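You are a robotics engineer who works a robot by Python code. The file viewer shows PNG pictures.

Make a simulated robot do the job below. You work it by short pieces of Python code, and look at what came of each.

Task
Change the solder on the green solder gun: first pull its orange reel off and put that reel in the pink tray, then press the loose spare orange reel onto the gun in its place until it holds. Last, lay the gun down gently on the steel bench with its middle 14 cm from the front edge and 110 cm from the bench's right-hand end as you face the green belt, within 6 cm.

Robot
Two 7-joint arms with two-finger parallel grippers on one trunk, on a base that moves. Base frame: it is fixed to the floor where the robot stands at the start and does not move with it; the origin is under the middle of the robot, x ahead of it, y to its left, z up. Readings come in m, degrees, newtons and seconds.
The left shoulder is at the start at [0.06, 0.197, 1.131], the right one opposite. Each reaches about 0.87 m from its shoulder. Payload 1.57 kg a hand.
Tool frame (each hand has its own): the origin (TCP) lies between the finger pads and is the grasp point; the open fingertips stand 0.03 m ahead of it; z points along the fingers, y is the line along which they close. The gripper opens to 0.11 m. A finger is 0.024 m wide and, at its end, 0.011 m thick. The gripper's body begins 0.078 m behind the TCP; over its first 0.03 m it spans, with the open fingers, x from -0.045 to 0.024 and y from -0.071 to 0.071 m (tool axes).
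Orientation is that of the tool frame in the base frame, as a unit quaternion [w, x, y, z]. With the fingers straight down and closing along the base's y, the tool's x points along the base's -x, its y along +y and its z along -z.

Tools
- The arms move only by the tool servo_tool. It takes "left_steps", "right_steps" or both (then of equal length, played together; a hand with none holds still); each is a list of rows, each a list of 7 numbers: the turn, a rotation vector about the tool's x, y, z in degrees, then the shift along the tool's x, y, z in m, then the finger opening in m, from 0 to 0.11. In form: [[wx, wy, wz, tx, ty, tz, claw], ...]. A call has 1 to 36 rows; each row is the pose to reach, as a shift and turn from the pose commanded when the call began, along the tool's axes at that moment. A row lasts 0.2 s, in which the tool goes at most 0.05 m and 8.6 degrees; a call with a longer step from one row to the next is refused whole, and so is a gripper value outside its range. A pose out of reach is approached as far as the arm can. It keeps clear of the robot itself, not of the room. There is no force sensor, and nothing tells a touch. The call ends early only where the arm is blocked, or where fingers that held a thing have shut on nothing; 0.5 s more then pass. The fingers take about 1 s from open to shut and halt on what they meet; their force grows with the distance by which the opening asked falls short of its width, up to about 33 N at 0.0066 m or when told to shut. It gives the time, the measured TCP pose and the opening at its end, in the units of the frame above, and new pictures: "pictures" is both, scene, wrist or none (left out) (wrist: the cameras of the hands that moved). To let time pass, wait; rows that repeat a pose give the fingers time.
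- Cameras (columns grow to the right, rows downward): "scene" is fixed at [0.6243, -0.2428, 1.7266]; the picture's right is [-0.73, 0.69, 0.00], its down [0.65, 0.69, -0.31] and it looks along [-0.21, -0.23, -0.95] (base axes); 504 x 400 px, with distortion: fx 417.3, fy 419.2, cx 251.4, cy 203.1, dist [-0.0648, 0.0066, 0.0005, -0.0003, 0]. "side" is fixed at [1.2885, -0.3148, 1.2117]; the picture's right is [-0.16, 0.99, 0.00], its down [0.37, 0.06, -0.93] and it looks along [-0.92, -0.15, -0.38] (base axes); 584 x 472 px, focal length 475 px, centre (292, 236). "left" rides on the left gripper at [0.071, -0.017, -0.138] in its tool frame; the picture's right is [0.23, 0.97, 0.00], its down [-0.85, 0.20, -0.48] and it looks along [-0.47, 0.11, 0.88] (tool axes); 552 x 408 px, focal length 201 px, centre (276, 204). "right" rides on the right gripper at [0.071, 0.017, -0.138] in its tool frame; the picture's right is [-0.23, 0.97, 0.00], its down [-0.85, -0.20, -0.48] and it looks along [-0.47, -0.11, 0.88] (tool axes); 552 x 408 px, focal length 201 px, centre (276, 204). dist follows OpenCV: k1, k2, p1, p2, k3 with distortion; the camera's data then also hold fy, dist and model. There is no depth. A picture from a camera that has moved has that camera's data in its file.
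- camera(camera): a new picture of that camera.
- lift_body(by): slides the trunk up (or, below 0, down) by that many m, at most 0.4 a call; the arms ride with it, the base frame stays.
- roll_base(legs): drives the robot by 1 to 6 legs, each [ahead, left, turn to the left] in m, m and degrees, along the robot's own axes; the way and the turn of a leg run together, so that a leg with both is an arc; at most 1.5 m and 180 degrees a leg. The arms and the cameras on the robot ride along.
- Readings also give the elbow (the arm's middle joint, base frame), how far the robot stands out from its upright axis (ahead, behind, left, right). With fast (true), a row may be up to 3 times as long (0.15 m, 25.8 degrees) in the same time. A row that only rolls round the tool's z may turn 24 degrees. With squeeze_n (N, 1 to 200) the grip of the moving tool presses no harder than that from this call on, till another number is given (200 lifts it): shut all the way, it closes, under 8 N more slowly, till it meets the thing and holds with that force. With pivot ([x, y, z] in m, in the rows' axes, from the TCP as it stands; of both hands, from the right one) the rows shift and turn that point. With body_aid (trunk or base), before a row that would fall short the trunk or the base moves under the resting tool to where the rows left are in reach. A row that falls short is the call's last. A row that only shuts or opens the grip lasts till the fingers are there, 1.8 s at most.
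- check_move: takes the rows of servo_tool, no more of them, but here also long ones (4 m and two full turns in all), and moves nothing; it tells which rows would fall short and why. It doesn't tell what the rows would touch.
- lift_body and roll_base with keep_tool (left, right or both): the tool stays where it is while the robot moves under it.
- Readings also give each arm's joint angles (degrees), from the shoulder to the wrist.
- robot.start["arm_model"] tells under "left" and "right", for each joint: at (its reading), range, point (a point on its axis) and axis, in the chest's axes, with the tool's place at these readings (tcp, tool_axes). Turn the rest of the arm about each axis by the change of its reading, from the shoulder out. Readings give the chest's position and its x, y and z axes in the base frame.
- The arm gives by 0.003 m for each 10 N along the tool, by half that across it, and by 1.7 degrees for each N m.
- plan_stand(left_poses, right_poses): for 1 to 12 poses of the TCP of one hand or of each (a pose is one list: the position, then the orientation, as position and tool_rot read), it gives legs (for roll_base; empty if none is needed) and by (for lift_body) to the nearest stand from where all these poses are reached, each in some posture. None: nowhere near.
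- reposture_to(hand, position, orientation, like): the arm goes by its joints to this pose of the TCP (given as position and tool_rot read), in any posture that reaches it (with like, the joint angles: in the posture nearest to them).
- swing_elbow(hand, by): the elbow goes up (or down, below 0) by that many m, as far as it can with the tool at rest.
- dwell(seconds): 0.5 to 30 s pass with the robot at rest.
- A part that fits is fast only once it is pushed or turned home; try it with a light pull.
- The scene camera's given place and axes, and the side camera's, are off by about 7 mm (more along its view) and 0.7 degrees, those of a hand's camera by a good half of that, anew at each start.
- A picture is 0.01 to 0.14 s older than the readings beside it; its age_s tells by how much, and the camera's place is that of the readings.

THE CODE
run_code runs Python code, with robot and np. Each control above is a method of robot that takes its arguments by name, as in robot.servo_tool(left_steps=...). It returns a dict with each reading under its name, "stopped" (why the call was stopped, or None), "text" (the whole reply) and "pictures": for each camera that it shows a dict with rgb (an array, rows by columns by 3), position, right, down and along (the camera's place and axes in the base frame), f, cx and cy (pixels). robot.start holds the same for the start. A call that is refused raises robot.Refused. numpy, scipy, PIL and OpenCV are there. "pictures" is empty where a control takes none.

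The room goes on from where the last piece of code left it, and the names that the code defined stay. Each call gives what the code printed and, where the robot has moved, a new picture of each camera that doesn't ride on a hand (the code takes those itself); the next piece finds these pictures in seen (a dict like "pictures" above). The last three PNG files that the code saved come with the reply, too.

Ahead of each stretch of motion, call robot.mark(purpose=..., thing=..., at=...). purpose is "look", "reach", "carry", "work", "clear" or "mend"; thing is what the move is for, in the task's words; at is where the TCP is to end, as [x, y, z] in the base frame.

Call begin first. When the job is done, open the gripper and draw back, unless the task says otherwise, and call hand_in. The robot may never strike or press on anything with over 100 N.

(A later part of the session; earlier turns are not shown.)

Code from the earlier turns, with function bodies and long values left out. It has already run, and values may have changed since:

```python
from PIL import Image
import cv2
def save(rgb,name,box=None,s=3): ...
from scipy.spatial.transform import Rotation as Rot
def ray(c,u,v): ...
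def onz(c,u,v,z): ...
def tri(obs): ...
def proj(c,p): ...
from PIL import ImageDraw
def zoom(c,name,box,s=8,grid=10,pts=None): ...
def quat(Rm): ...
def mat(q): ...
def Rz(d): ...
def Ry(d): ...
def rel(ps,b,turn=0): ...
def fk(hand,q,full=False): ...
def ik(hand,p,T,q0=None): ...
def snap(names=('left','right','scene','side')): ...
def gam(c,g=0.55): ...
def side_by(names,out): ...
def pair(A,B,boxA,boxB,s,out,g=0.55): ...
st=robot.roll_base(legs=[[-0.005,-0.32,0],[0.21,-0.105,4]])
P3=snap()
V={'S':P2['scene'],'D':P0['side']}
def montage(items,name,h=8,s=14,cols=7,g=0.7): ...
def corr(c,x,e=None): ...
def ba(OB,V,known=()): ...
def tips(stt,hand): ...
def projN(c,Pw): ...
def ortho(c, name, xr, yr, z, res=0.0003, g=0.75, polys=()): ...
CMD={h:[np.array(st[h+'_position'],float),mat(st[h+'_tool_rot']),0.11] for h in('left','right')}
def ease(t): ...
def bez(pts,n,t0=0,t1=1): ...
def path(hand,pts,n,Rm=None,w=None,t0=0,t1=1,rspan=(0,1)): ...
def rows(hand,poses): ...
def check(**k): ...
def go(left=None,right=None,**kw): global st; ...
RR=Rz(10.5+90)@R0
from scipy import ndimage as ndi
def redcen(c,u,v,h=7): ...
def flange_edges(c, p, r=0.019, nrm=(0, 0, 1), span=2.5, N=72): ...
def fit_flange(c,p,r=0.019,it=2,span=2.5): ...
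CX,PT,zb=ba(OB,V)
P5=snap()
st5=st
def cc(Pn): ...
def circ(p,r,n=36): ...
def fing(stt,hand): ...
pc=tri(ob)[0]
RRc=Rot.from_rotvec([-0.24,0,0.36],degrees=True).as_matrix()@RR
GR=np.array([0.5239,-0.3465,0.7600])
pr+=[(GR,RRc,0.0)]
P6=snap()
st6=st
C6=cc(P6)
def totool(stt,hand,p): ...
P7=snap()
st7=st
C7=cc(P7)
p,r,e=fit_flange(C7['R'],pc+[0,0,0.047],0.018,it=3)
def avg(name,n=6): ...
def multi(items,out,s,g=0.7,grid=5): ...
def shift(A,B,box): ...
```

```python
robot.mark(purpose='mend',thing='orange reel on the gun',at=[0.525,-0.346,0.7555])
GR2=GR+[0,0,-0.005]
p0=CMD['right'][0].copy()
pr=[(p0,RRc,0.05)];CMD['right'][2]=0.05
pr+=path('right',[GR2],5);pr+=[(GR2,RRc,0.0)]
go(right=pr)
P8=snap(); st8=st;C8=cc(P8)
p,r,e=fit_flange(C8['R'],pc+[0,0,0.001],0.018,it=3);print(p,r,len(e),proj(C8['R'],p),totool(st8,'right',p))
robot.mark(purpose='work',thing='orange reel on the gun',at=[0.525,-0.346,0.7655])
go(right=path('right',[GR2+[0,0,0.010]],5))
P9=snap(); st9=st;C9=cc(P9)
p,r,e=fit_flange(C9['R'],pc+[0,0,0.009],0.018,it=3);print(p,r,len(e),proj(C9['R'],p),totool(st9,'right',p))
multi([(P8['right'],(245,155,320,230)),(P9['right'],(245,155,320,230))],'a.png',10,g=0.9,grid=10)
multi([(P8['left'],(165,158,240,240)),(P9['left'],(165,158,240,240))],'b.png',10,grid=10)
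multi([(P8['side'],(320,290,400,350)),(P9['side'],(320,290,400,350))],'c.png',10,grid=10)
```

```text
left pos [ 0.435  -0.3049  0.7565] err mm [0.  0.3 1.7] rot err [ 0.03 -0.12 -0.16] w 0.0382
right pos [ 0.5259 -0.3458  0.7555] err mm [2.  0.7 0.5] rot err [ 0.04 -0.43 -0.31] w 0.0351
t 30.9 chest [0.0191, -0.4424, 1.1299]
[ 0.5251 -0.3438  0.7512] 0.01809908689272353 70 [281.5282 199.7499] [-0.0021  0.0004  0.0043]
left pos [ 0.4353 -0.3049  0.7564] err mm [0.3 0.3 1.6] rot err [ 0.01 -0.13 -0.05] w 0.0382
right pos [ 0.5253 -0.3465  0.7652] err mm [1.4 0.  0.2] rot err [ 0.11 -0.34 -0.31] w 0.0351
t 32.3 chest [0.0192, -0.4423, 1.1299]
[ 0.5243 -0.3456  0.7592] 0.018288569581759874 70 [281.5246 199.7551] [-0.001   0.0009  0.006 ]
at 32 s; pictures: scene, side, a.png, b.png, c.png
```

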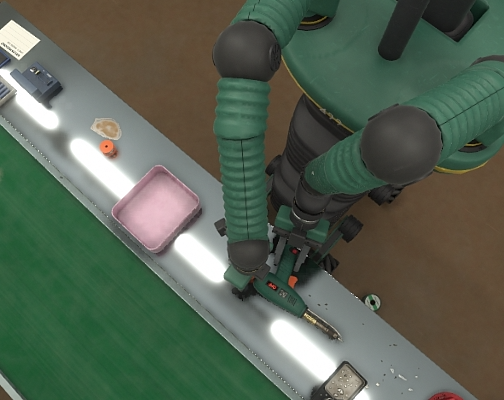

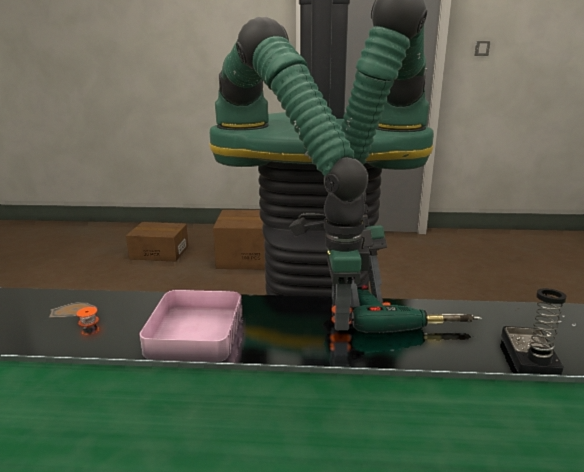

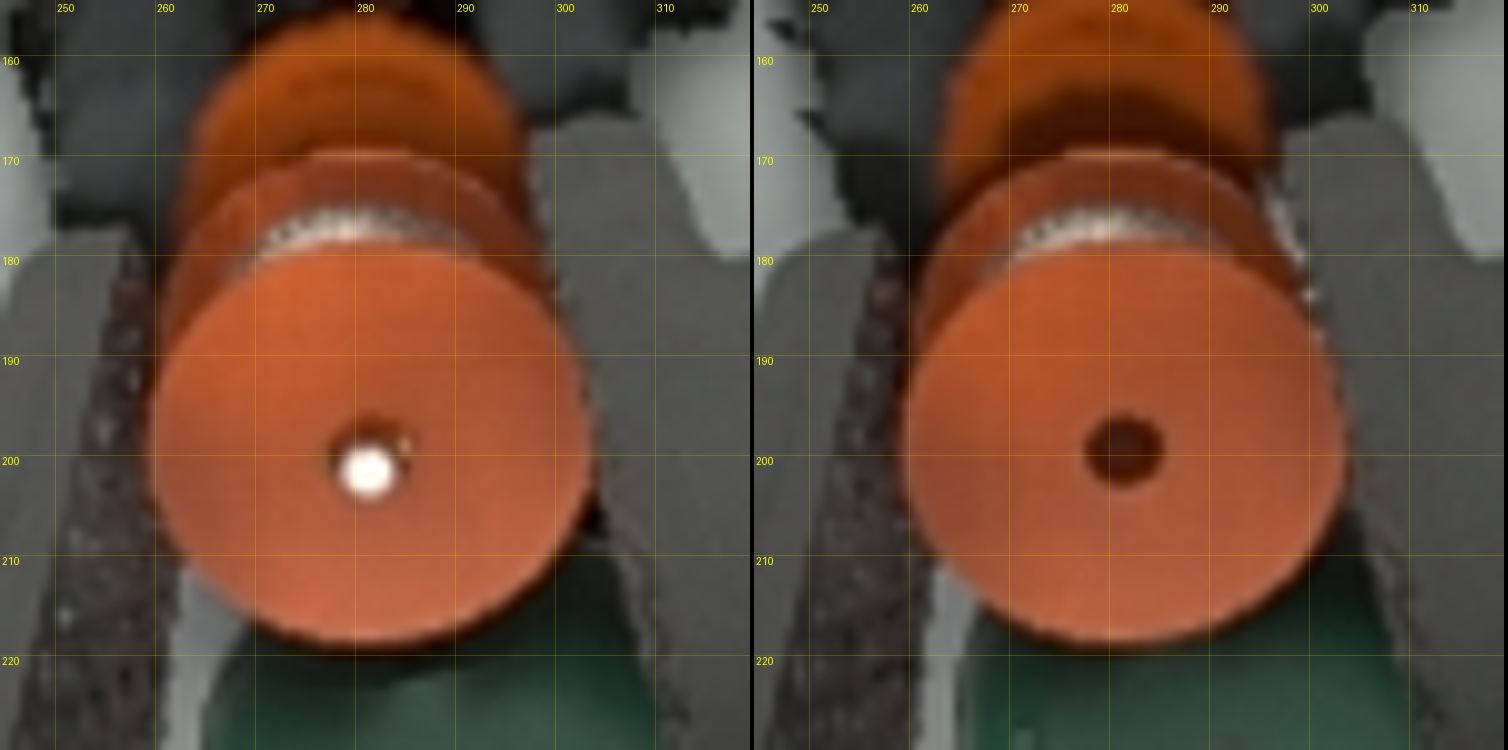

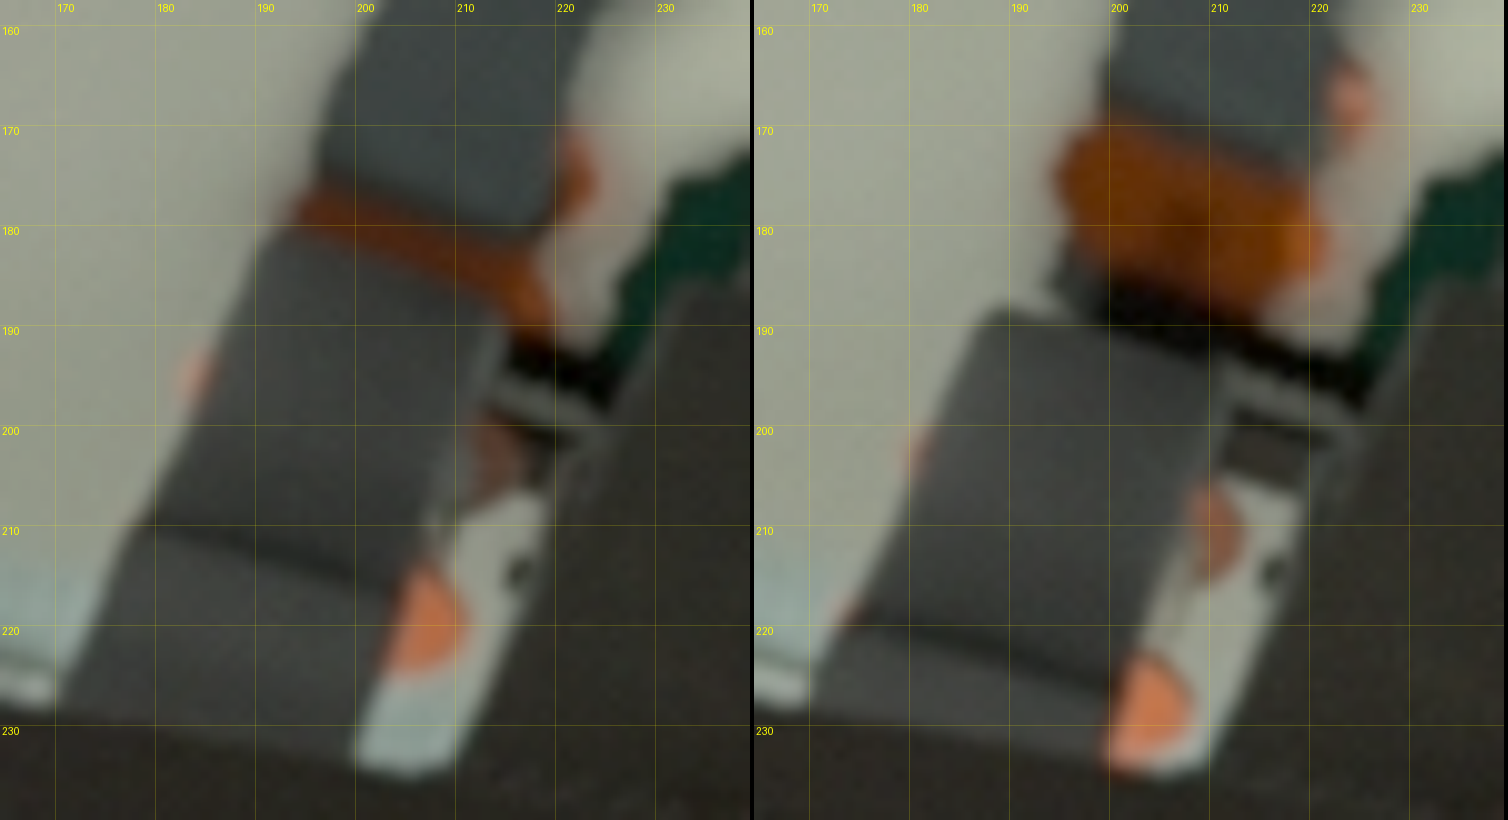

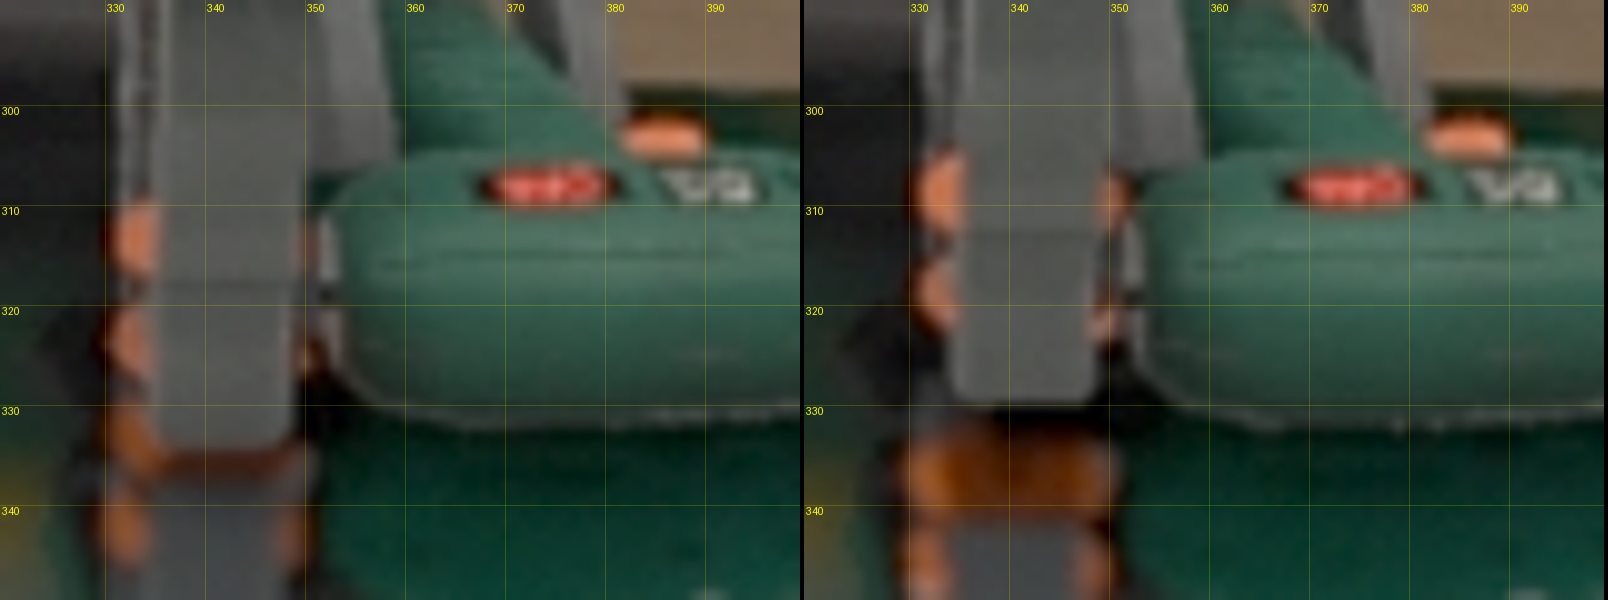

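```python
robot.mark(purpose='work',thing='orange reel on the gun',at=[0.525,-0.346,0.787])
go(right=path('right',[GR2+[0,0,0.031]],5))
P10=snap(); st10=st;C10=cc(P10)
p,r,e=fit_flange(C10['R'],pc+[0,0,0.032],0.018,it=3);print(p,r,len(e),proj(C10['R'],p),totool(st10,'right',p))
multi([(P10['right'],(245,150,320,230)),(P10['left'],(160,160,235,240))],'a.png',10,g=0.7,grid=10)
multi([(P10['side'],(320,280,400,350))],'c.png',10,grid=10)
Cs=corr(V['S'],CX[0]);Cd=corr(V['D'],CX[1]);Cl=corr(V['L3'],CX[2])
for z in(0.755,0.76):
    print([onz(Cs,u,v,z)[:2] for u,v in [(158,162),(202,200),(152,253),(108,211)]])
    print([onz(Cd,u,v,z)[:2] for u,v in [(168,289.5),(242,291),(225,341),(136,338)]])
```

```text
left pos [ 0.4345 -0.3044  0.7557] err mm [-0.5  0.8  0.9] rot err [-0.1  -0.15 -0.08] w 0.0382
right pos [ 0.5253 -0.3461  0.7863] err mm [1.4 0.4 0.3] rot err [ 0.08 -0.01 -0.15] w 0.0351
t 33.6 chest [0.0191, -0.4425, 1.1299]
[ 0.5245 -0.3464  0.7822] 0.017853323945817352 69 [281.5087 199.7027] [0.0001 0.0008 0.0041]
[array([ 0.5053, -0.6941]), array([ 0.4909, -0.5448]), array([ 0.6606, -0.528 ]), array([ 0.6737, -0.6792])]
[array([ 0.4901, -0.6962]), array([ 0.4736, -0.5467]), array([ 0.6461, -0.5309]), array([ 0.6606, -0.682 ])]
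[array([ 0.5059, -0.6918]), array([ 0.4916, -0.5433]), array([ 0.6604, -0.5265]), array([ 0.6734, -0.6769])]
[array([ 0.4988, -0.692 ]), array([ 0.4825, -0.5442]), array([ 0.6531, -0.5286]), array([ 0.6674, -0.678 ])]
at 34 s; pictures: scene, side, a.png, c.png
```

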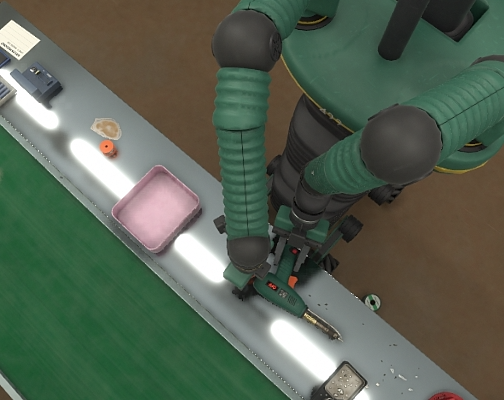

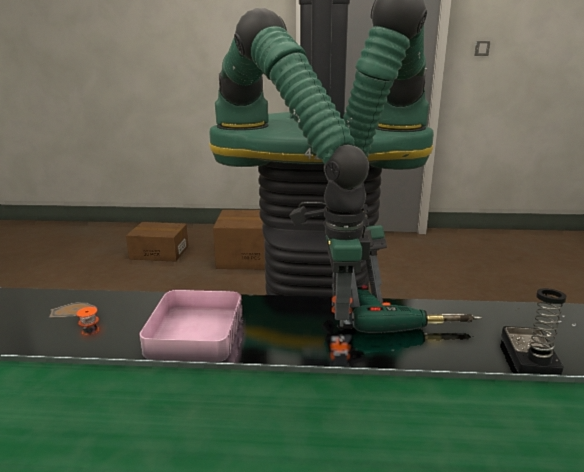

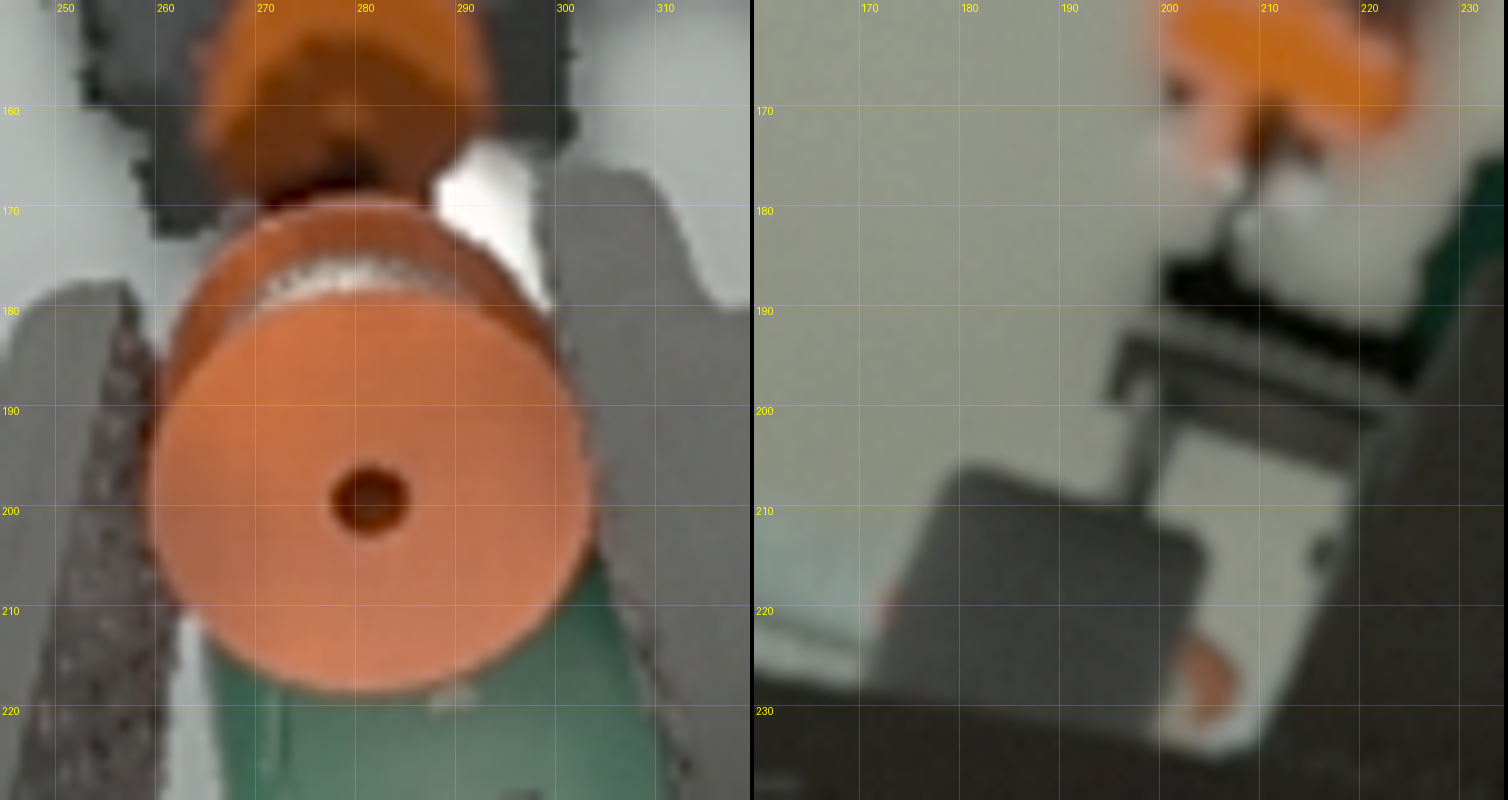

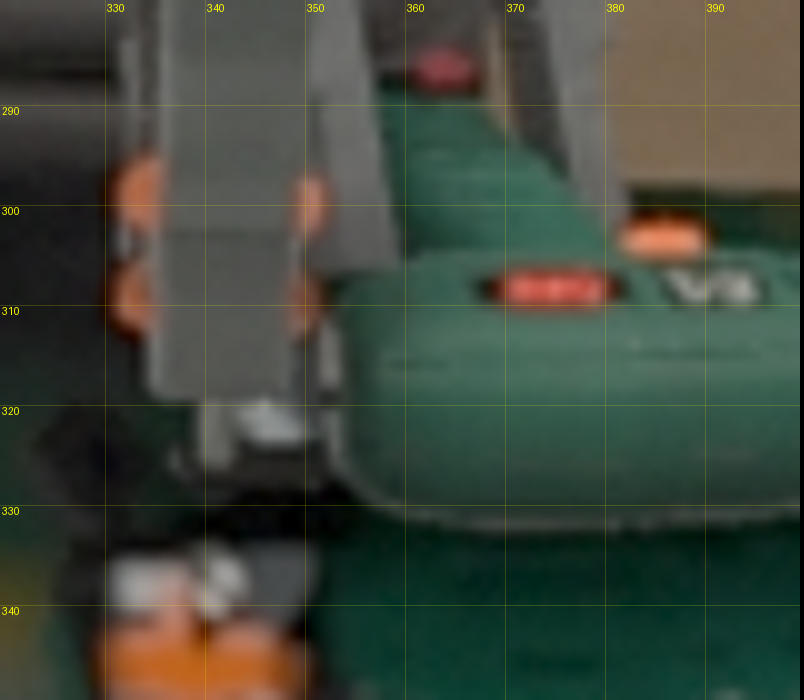

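```python
TR=np.array([0.578,-0.606,0.7565])
robot.mark(purpose='carry',thing='old orange reel into the pink tray',at=[float(x) for x in TR])
pr=path('right',[GR2+[0,-0.005,0.085],[0.578,-0.606,0.875],TR],14)
print(np.array([p[0] for p in pr]))
pr+=[(TR,RRc,0.056)]
go(right=pr)
P11=snap(); st11=st
SP=PT['spare'].copy()
robot.mark(purpose='reach',thing='spare orange reel',at=[float(SP[0]),float(SP[1]),0.752])
pr=path('right',[TR+[0,0,0.115],[SP[0]-0.0015,SP[1]+0.01,0.86],[SP[0]-0.0015,SP[1]-0.001,0.795]],13)
print(np.array([p[0] for p in pr]))
go(right=pr)
P12=snap(); st12=st;C12=cc(P12)
p,r,e=fit_flange(C12['R'],SP,0.018,it=3);print(p,r,len(e),proj(C12['R'],p),totool(st12,'right',p))
save(P11['right']['rgb'],'a.png',s=2);save(P12['right']['rgb'],'b.png',s=2)
multi([(P12['right'],(245,140,320,220)),(P12['left'],(160,160,235,240))],'c.png',10,g=0.7,grid=10)
```

```text
[[ 0.524  -0.3473  0.7899]
 [ 0.5251 -0.3535  0.7999]
 [ 0.5281 -0.3685  0.8114]
 [ 0.5328 -0.3913  0.8216]
 [ 0.5388 -0.4201  0.8296]
 [ 0.5457 -0.4531  0.8346]
 [ 0.553  -0.4881  0.8359]
 [ 0.5604 -0.5229  0.8326]
 [ 0.5672 -0.555   0.8238]
 [ 0.5727 -0.581   0.809 ]
 [ 0.5762 -0.5975  0.7901]
 [ 0.5776 -0.6043  0.7723]
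 [ 0.578  -0.6059  0.7605]
 [ 0.578  -0.606   0.7565]]
left pos [ 0.4344 -0.3044  0.7557] err mm [-0.6  0.8  0.9] rot err [-0.1  -0.15 -0.08] w 0.0382
right pos [ 0.5784 -0.6058  0.7556] err mm [ 0.4  0.2 -0.9] rot err [ 0.08 -0.02 -0.31] w 0.056
t 36.9 chest [0.0206, -0.4436, 1.13]
[[ 0.578  -0.6061  0.7607]
 [ 0.578  -0.6075  0.7729]
 [ 0.5778 -0.6139  0.7915]
 [ 0.5773 -0.6293  0.8121]
 [ 0.5765 -0.6547  0.8291]
 [ 0.5755 -0.6866  0.8397]
 [ 0.5745 -0.721   0.8436]
 [ 0.5735 -0.7545  0.8415]
 [ 0.5726 -0.7843  0.8344]
 [ 0.5719 -0.8076  0.8232]
 [ 0.5715 -0.8221  0.8099]
 [ 0.5714 -0.8277  0.7991]
 [ 0.5714 -0.8286  0.795 ]]
left pos [ 0.4344 -0.3044  0.7557] err mm [-0.6  0.8  0.9] rot err [-0.1  -0.15 -0.08] w 0.0382
right pos [ 0.5708 -0.8281  0.7955] err mm [-0.6  0.5  0.5] rot err [ 0.08 -0.02 -0.31] w 0.056
t 40.0 chest [0.0191, -0.4443, 1.1305]
[ 0.5743 -0.8309  0.7418] 0.017794818172827586 66 [275.7524 175.3282] [ 0.0033 -0.003   0.0538]
at 40 s; pictures: scene, side, a.png, b.png, c.png
```

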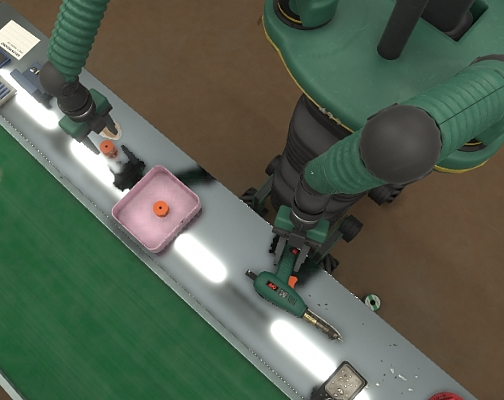

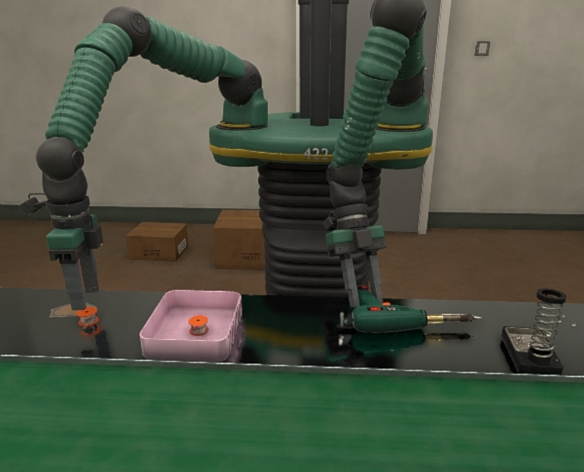

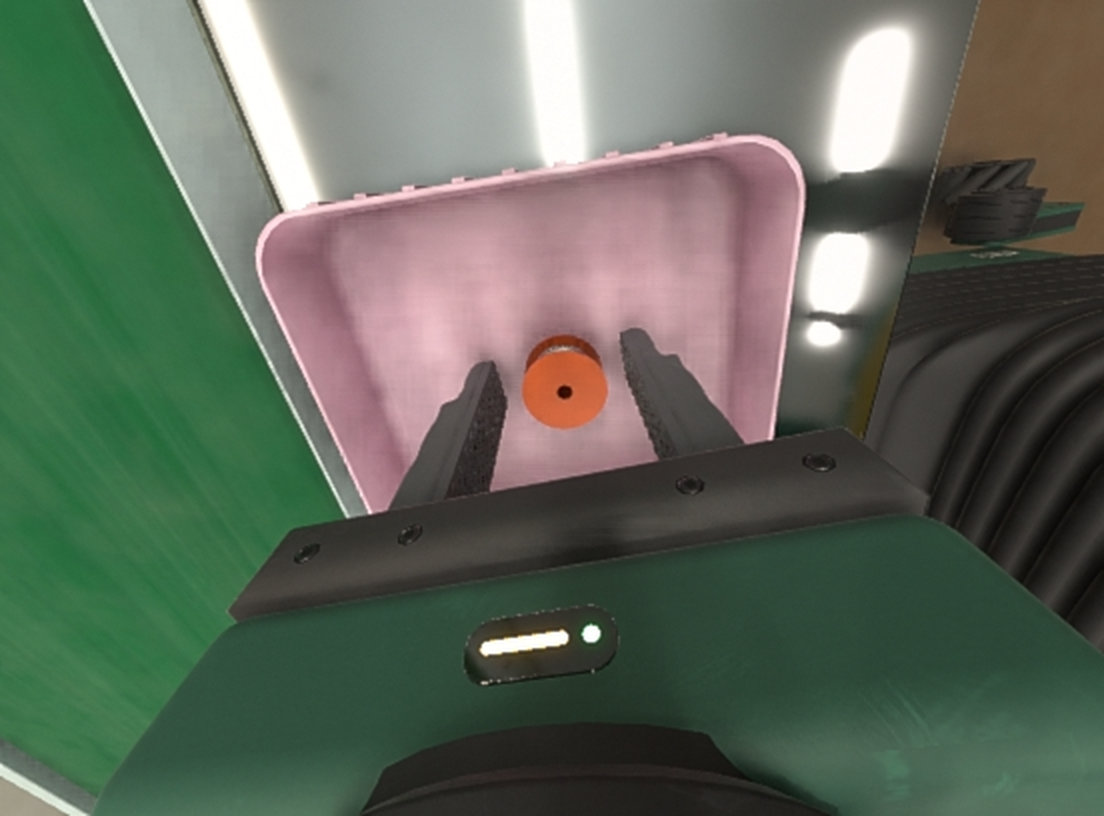

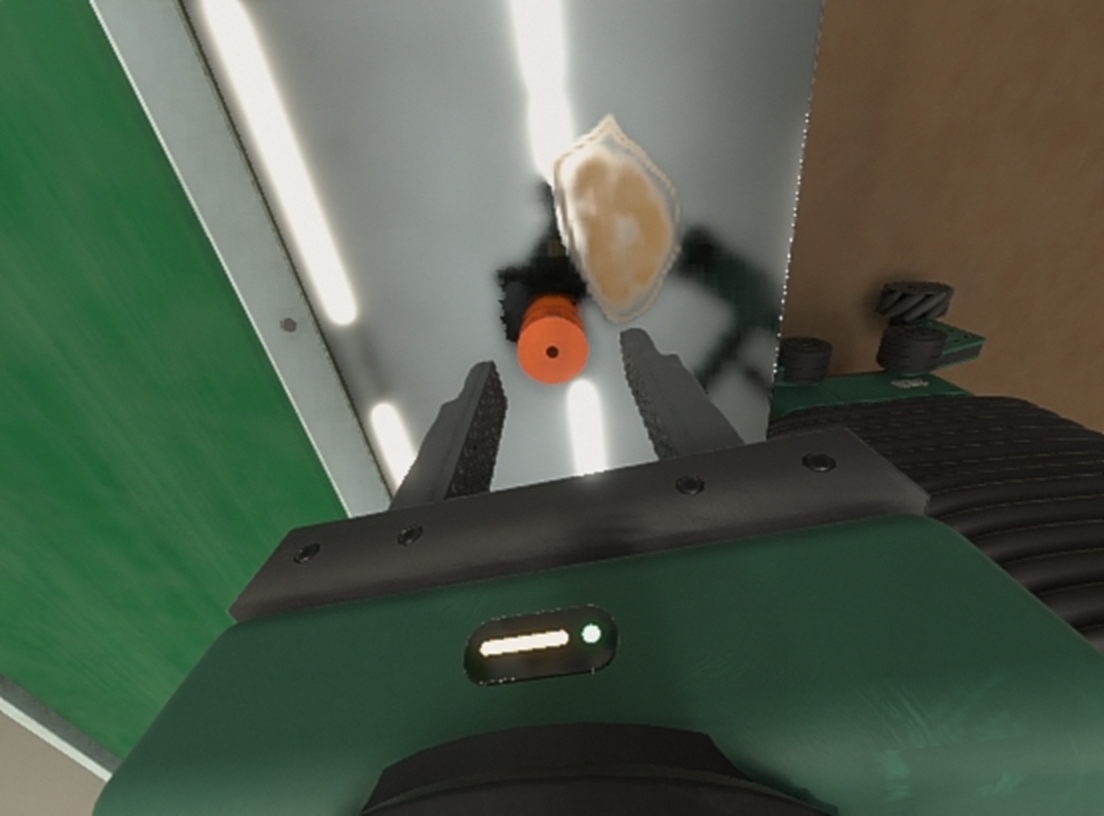

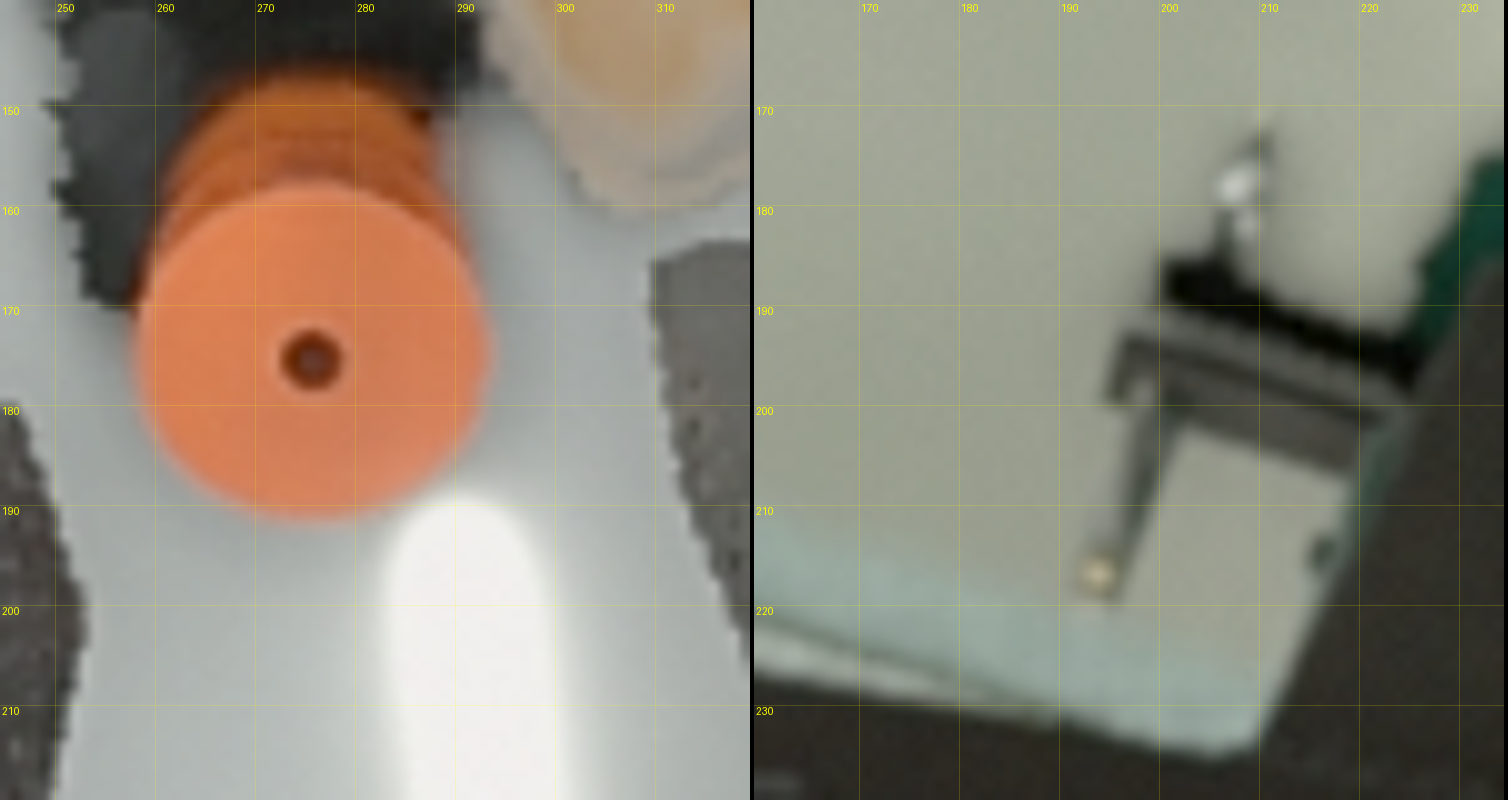

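```python
GS=CMD['right'][0]+RR@np.array([0.0029,-0.0038,0]);GS[2]=0.7510
robot.mark(purpose='reach',thing='spare orange reel',at=[float(x) for x in GS])
pr=path('right',[GS+[0,0,0.025],GS],5,RRc,0.05);pr+=[(GS,RRc,0.0)]
go(right=pr)
P13=snap(); st13=st;C13=cc(P13)
p,r,e=fit_flange(C13['R'],[GS[0],GS[1],0.741],0.018,it=3);print(p,r,len(e),proj(C13['R'],p),totool(st13,'right',p))
multi([(P6['right'],(245,150,320,230)),(P13['right'],(245,150,320,230))],'a.png',10,g=0.8,grid=10)
multi([(P13['side'],(55,285,125,345))],'c.png',12,grid=10)
```

```text
left pos [ 0.4344 -0.3044  0.7557] err mm [-0.6  0.8  0.9] rot err [-0.1  -0.15 -0.08] w 0.0382
right pos [ 0.5757 -0.8295  0.7508] err mm [ 0.   1.3 -0.2] rot err [-0.08 -0.03 -0.15] w 0.0347
t 42.5 chest [0.0189, -0.4441, 1.1305]
[ 0.5743 -0.8288  0.741 ] 0.017837598518687926 69 [280.8657 196.2189] [-0.001   0.0013  0.0098]
at 43 s; pictures: scene, side, a.png, c.png
```

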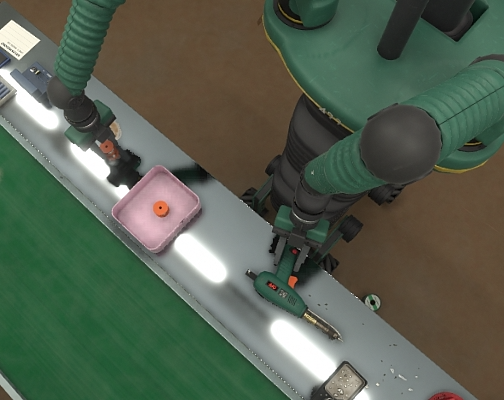

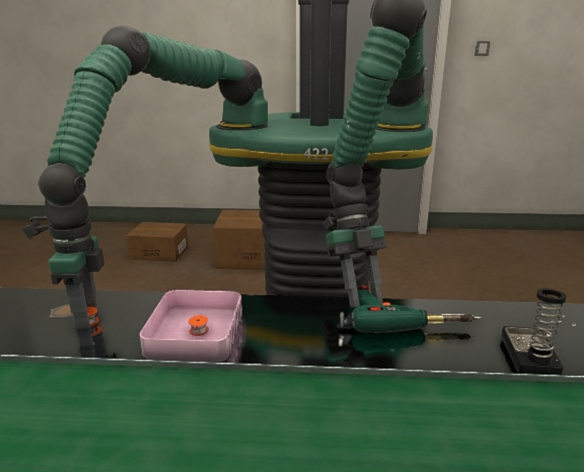

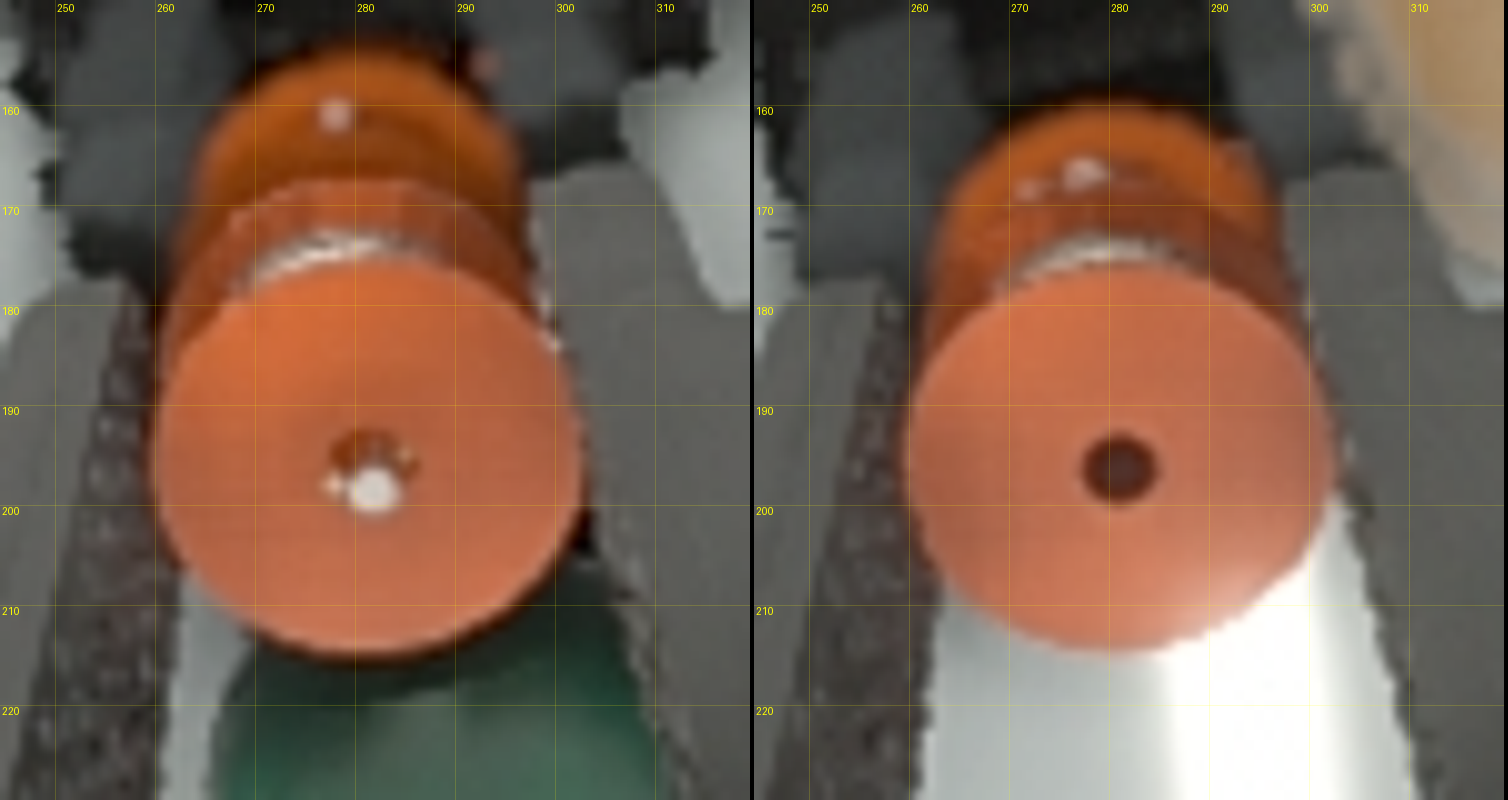

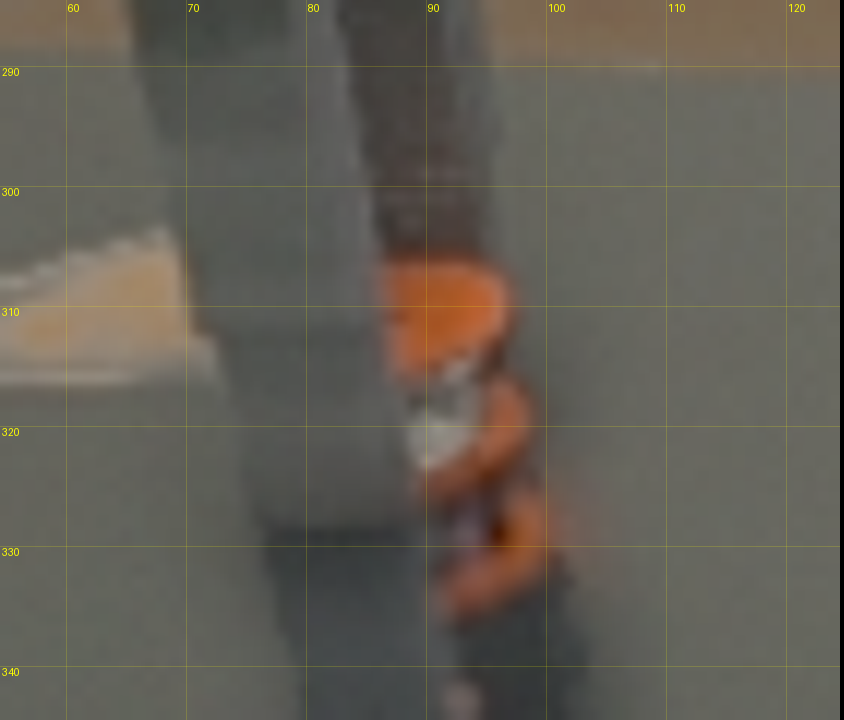

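```python
AB=GR+[0,0,0.030]
robot.mark(purpose='carry',thing='spare orange reel to the gun',at=[0.525,-0.346,0.790])
pr=path('right',[GS+[0,0,0.085],[0.55,-0.59,0.845],AB+[0,0,0.05],AB],18)
print(np.array([p[0] for p in pr]))
go(right=pr)
P14=snap(); st14=st;C14=cc(P14)
p,r,e=fit_flange(C14['R'],[0.525,-0.346,0.78],0.018,it=3);print(p,r,len(e),proj(C14['R'],p),totool(st14,'right',p))
multi([(P10['right'],(245,150,320,240)),(P14['right'],(245,150,320,240))],'a.png',10,g=0.7,grid=10)
multi([(P10['left'],(160,160,235,240)),(P14['left'],(160,160,235,240))],'b.png',10,g=0.7,grid=10)
multi([(P10['side'],(320,280,370,350)),(P14['side'],(320,280,370,350))],'c.png',14,grid=10)
print(st10['right_joint angles'],st14['right_joint angles'])
```

```text
[[ 0.5757 -0.8307  0.7552]
 [ 0.5755 -0.8291  0.7674]
 [ 0.5747 -0.8219  0.7862]
 [ 0.5728 -0.8035  0.8064]
 [ 0.5696 -0.7738  0.822 ]
 [ 0.5656 -0.7362  0.832 ]
 [ 0.561  -0.6934  0.8377]
 [ 0.5561 -0.6475  0.8404]
 [ 0.551  -0.6001  0.8414]
 [ 0.546  -0.5526  0.8417]
 [ 0.5411 -0.5067  0.8411]
 [ 0.5364 -0.4635  0.8391]
 [ 0.5323 -0.4248  0.8352]
 [ 0.5287 -0.3917  0.8286]
 [ 0.526  -0.3664  0.8187]
 [ 0.5244 -0.3513  0.8056]
 [ 0.5239 -0.3468  0.7942]
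 [ 0.5239 -0.3465  0.79  ]]
left pos [ 0.4343 -0.3042  0.7557] err mm [-0.7  1.   0.9] rot err [-0.1  -0.15 -0.08] w 0.0382
right pos [ 0.525  -0.3459  0.7895] err mm [ 1.1  0.6 -0.5] rot err [-0.08 -0.03 -0.15] w 0.0347
t 46.5 chest [0.0199, -0.4424, 1.1302]
[ 0.5241 -0.3439  0.78  ] 0.01803433839690464 69 [281.0976 196.5108] [-0.0021  0.0005  0.0095]
[-16.5, 64.8, 21.4, 76.8, -29.0, 43.7, -48.9] [-16.7, 64.3, 21.2, 76.8, -28.4, 44.1, -49.2]
at 47 s; pictures: scene, side, a.png, b.png, c.png
```

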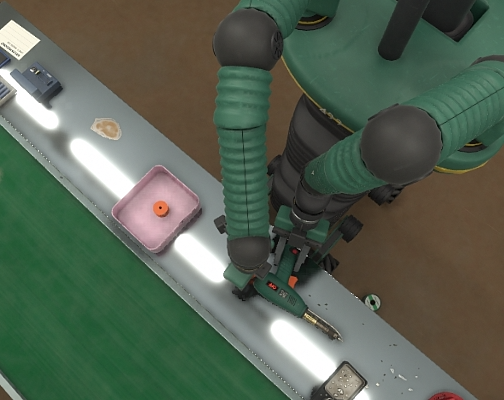

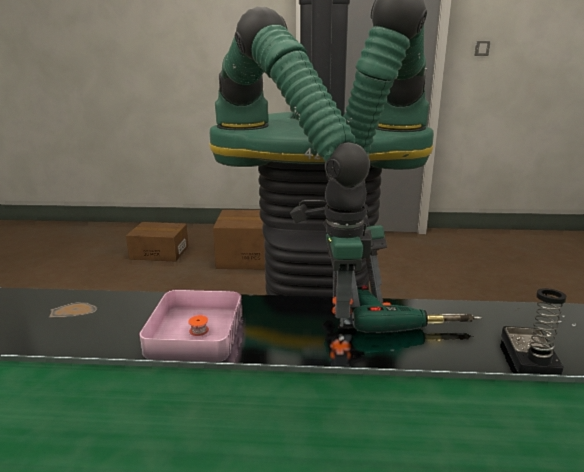

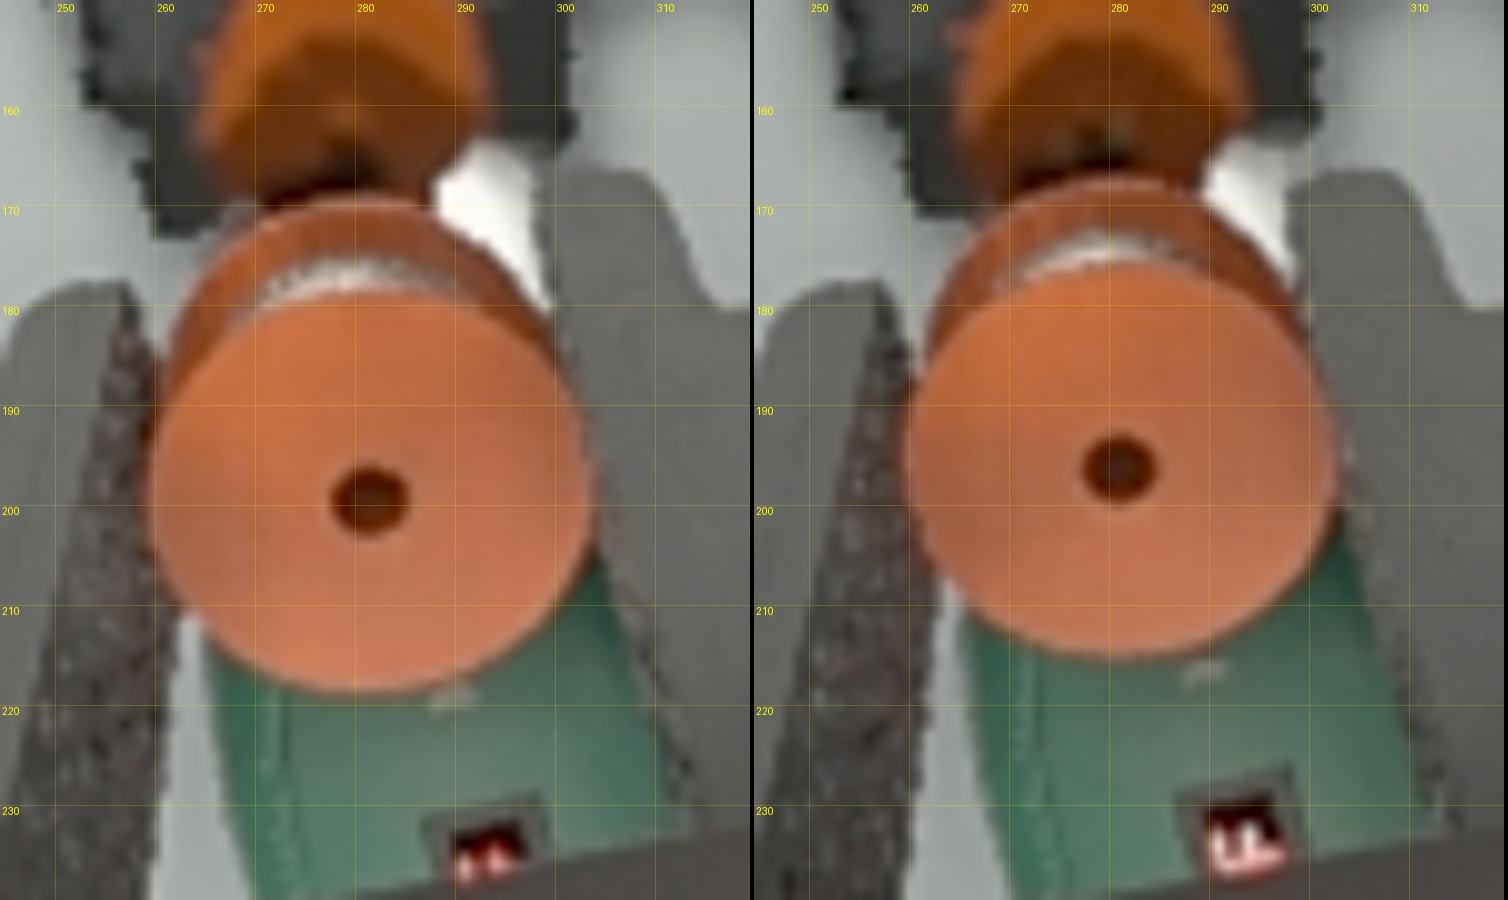

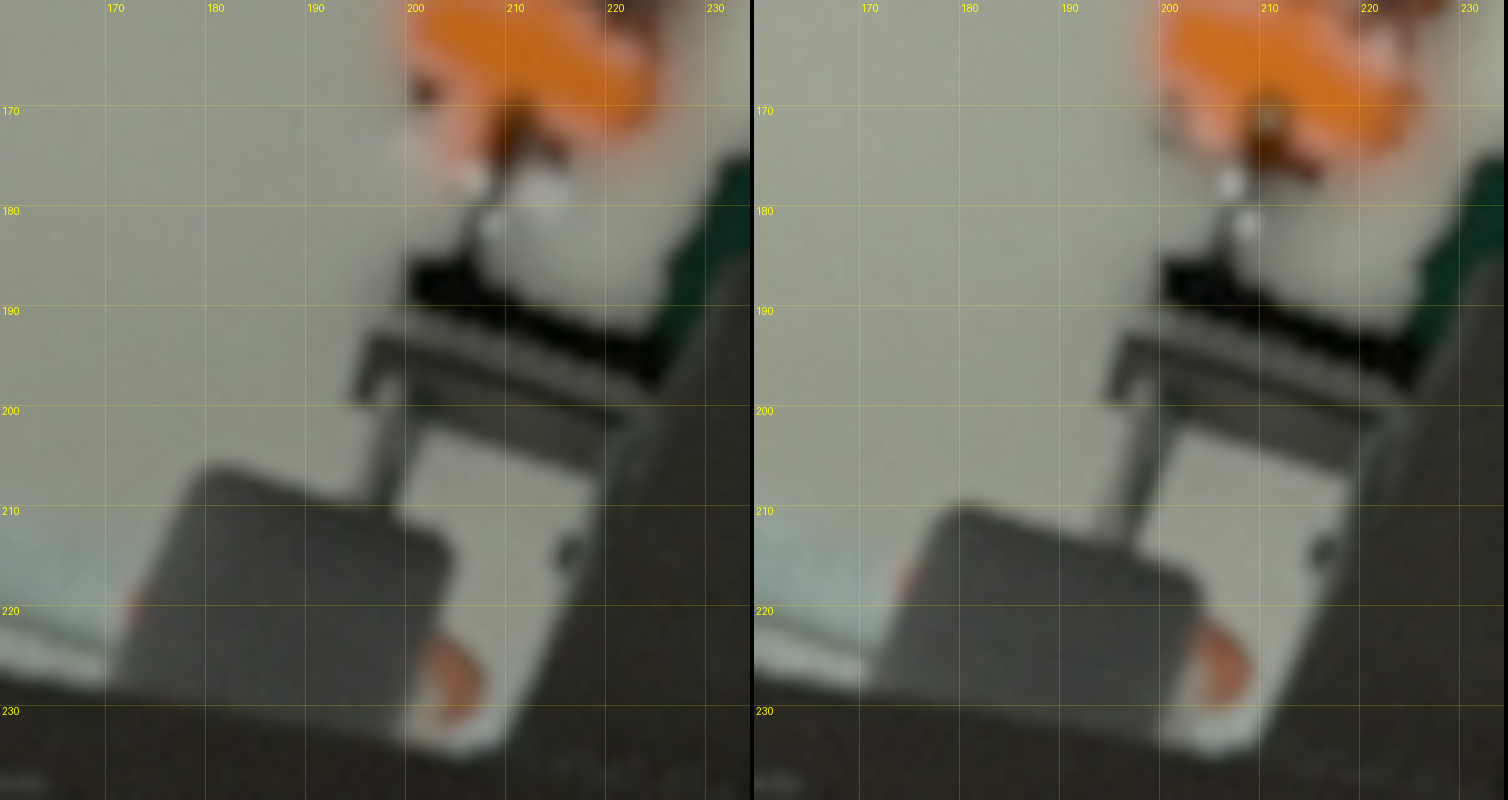

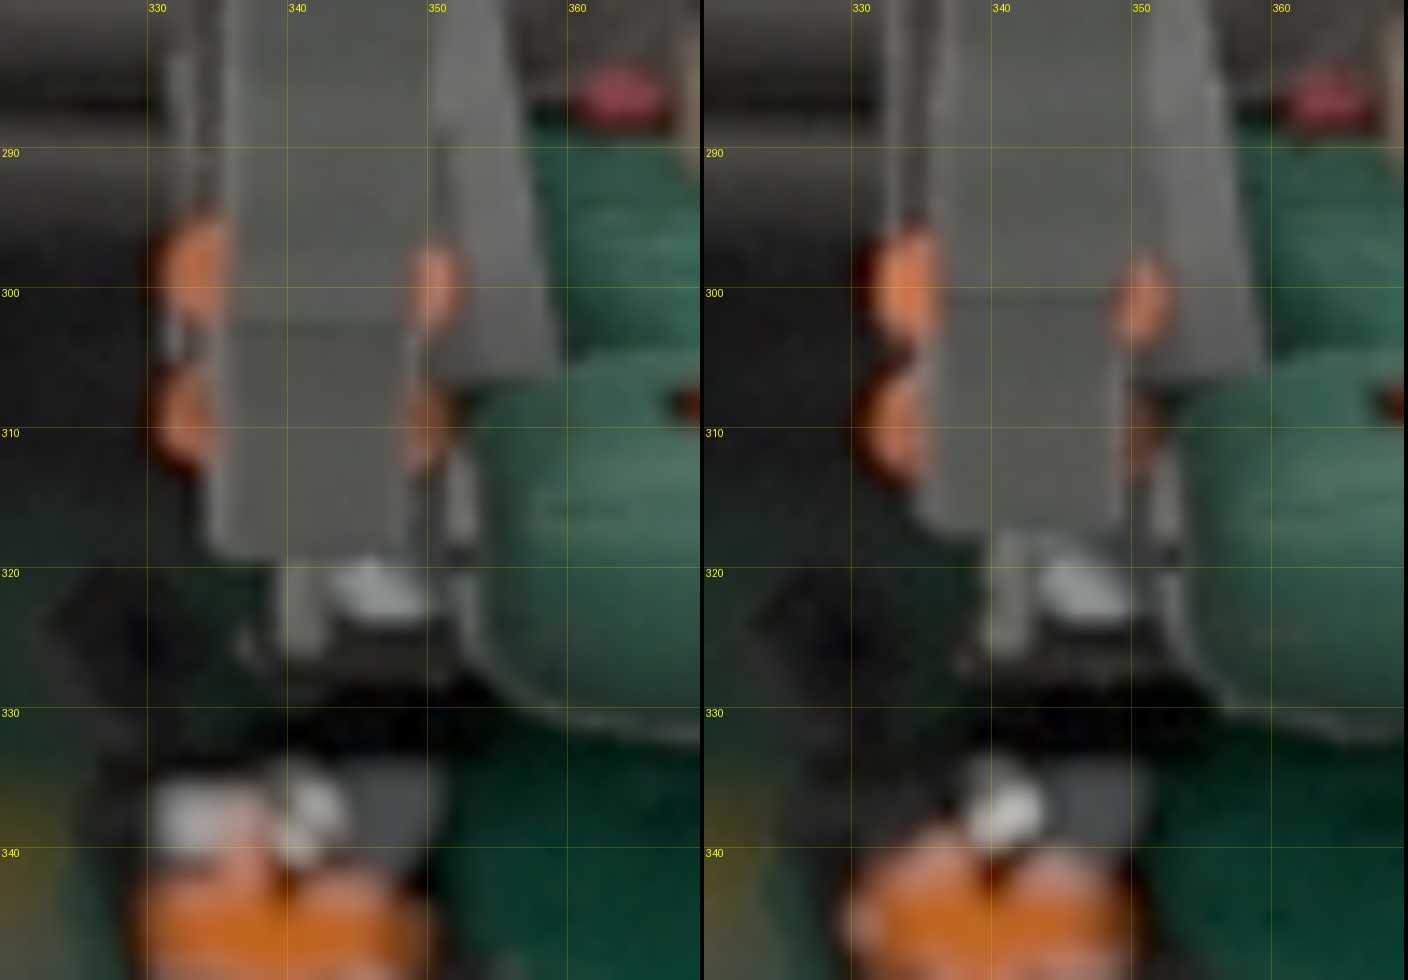

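```python
def toolcam(hand,pairs,k):
    ps=[];Bs=[]
    for Pn,stt in pairs:
        c=corr(Pn[hand],CX[k]);T=mat(stt[hand+'_tool_rot'])
        ps.append(T.T@(c['position']-np.array(stt[hand+'_position'])));Bs.append(T.T@np.array([c['right'],c['down'],c['along']]).T)
    B=Rot.from_matrix(Bs).mean().as_matrix();print(np.std(ps,0))
    return dict(position=np.mean(ps,0),right=B[:,0],down=B[:,1],along=B[:,2],f=c['f'],cx=c['cx'],cy=c['cy'])
TC=toolcam('right',[(P5,st5),(P6,st6),(P8,st8),(P10,st10),(P14,st14)],3)
def tc(Pn): return dict(TC,rgb=Pn['right']['rgb'])
def blob(c,u,v,h=4,ch=0,sign=1):
    a=np.asarray(c['rgb']).astype(float)[...,ch]*sign;iu,iv=int(round(u)),int(round(v));s=a[iv-h:iv+h+1,iu-h:iu+h+1]
    lo=np.percentile(s,35);m=np.clip((s-lo)/(s.max()-lo)-0.25,0,0.5);y,x=ndi.center_of_mass(m);return (x+iu-h,y+iv-h)
def reel_tool(Pn,z=0.01,R=0.0179):
    for _ in range(3):
        p,r,e=fit_flange(tc(Pn),[0,0.001,z],R,it=3);d=z-TC['position'][2];z=TC['position'][2]+d*R/r
    return p
for nm,Pn in(('6',P6),('8',P8),('9',P9),('10',P10),('13',P13),('14',P14)): print(nm,reel_tool(Pn,0.005 if nm in('8','9','10') else 0.01)*1000)
print('pin5',onz(TC,280.1,179.3,0.801-0.7552)*1000,'pin6',onz(TC,281.8,198.6,0.7603-0.7552)*1000,'pin8',onz(TC,281.3,201.5,0.7553-0.7552)*1000)
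multi([(P5['right'],(280,203,305,238)),(P10['right'],(280,210,305,245)),(P14['right'],(280,210,305,245))],'a.png',20,g=0.7)
```

```text
[0.0007 0.0003 0.0008]
6 [-0.1695  0.8907  9.3167]
8 [-0.5005  0.8514  3.5168]
9 [-0.5881  0.8287  3.6685]
10 [-0.6179  0.7998  3.8384]
13 [-1.0684  0.327  11.2478]
14 [-0.4053  0.6322  9.2321]
pin5 [ 0.4329  0.6878 45.8   ] pin6 [-0.3344  1.1223  5.1   ] pin8 [-0.2277  0.6115  0.1   ]
at 47 s; pictures: a.png
```

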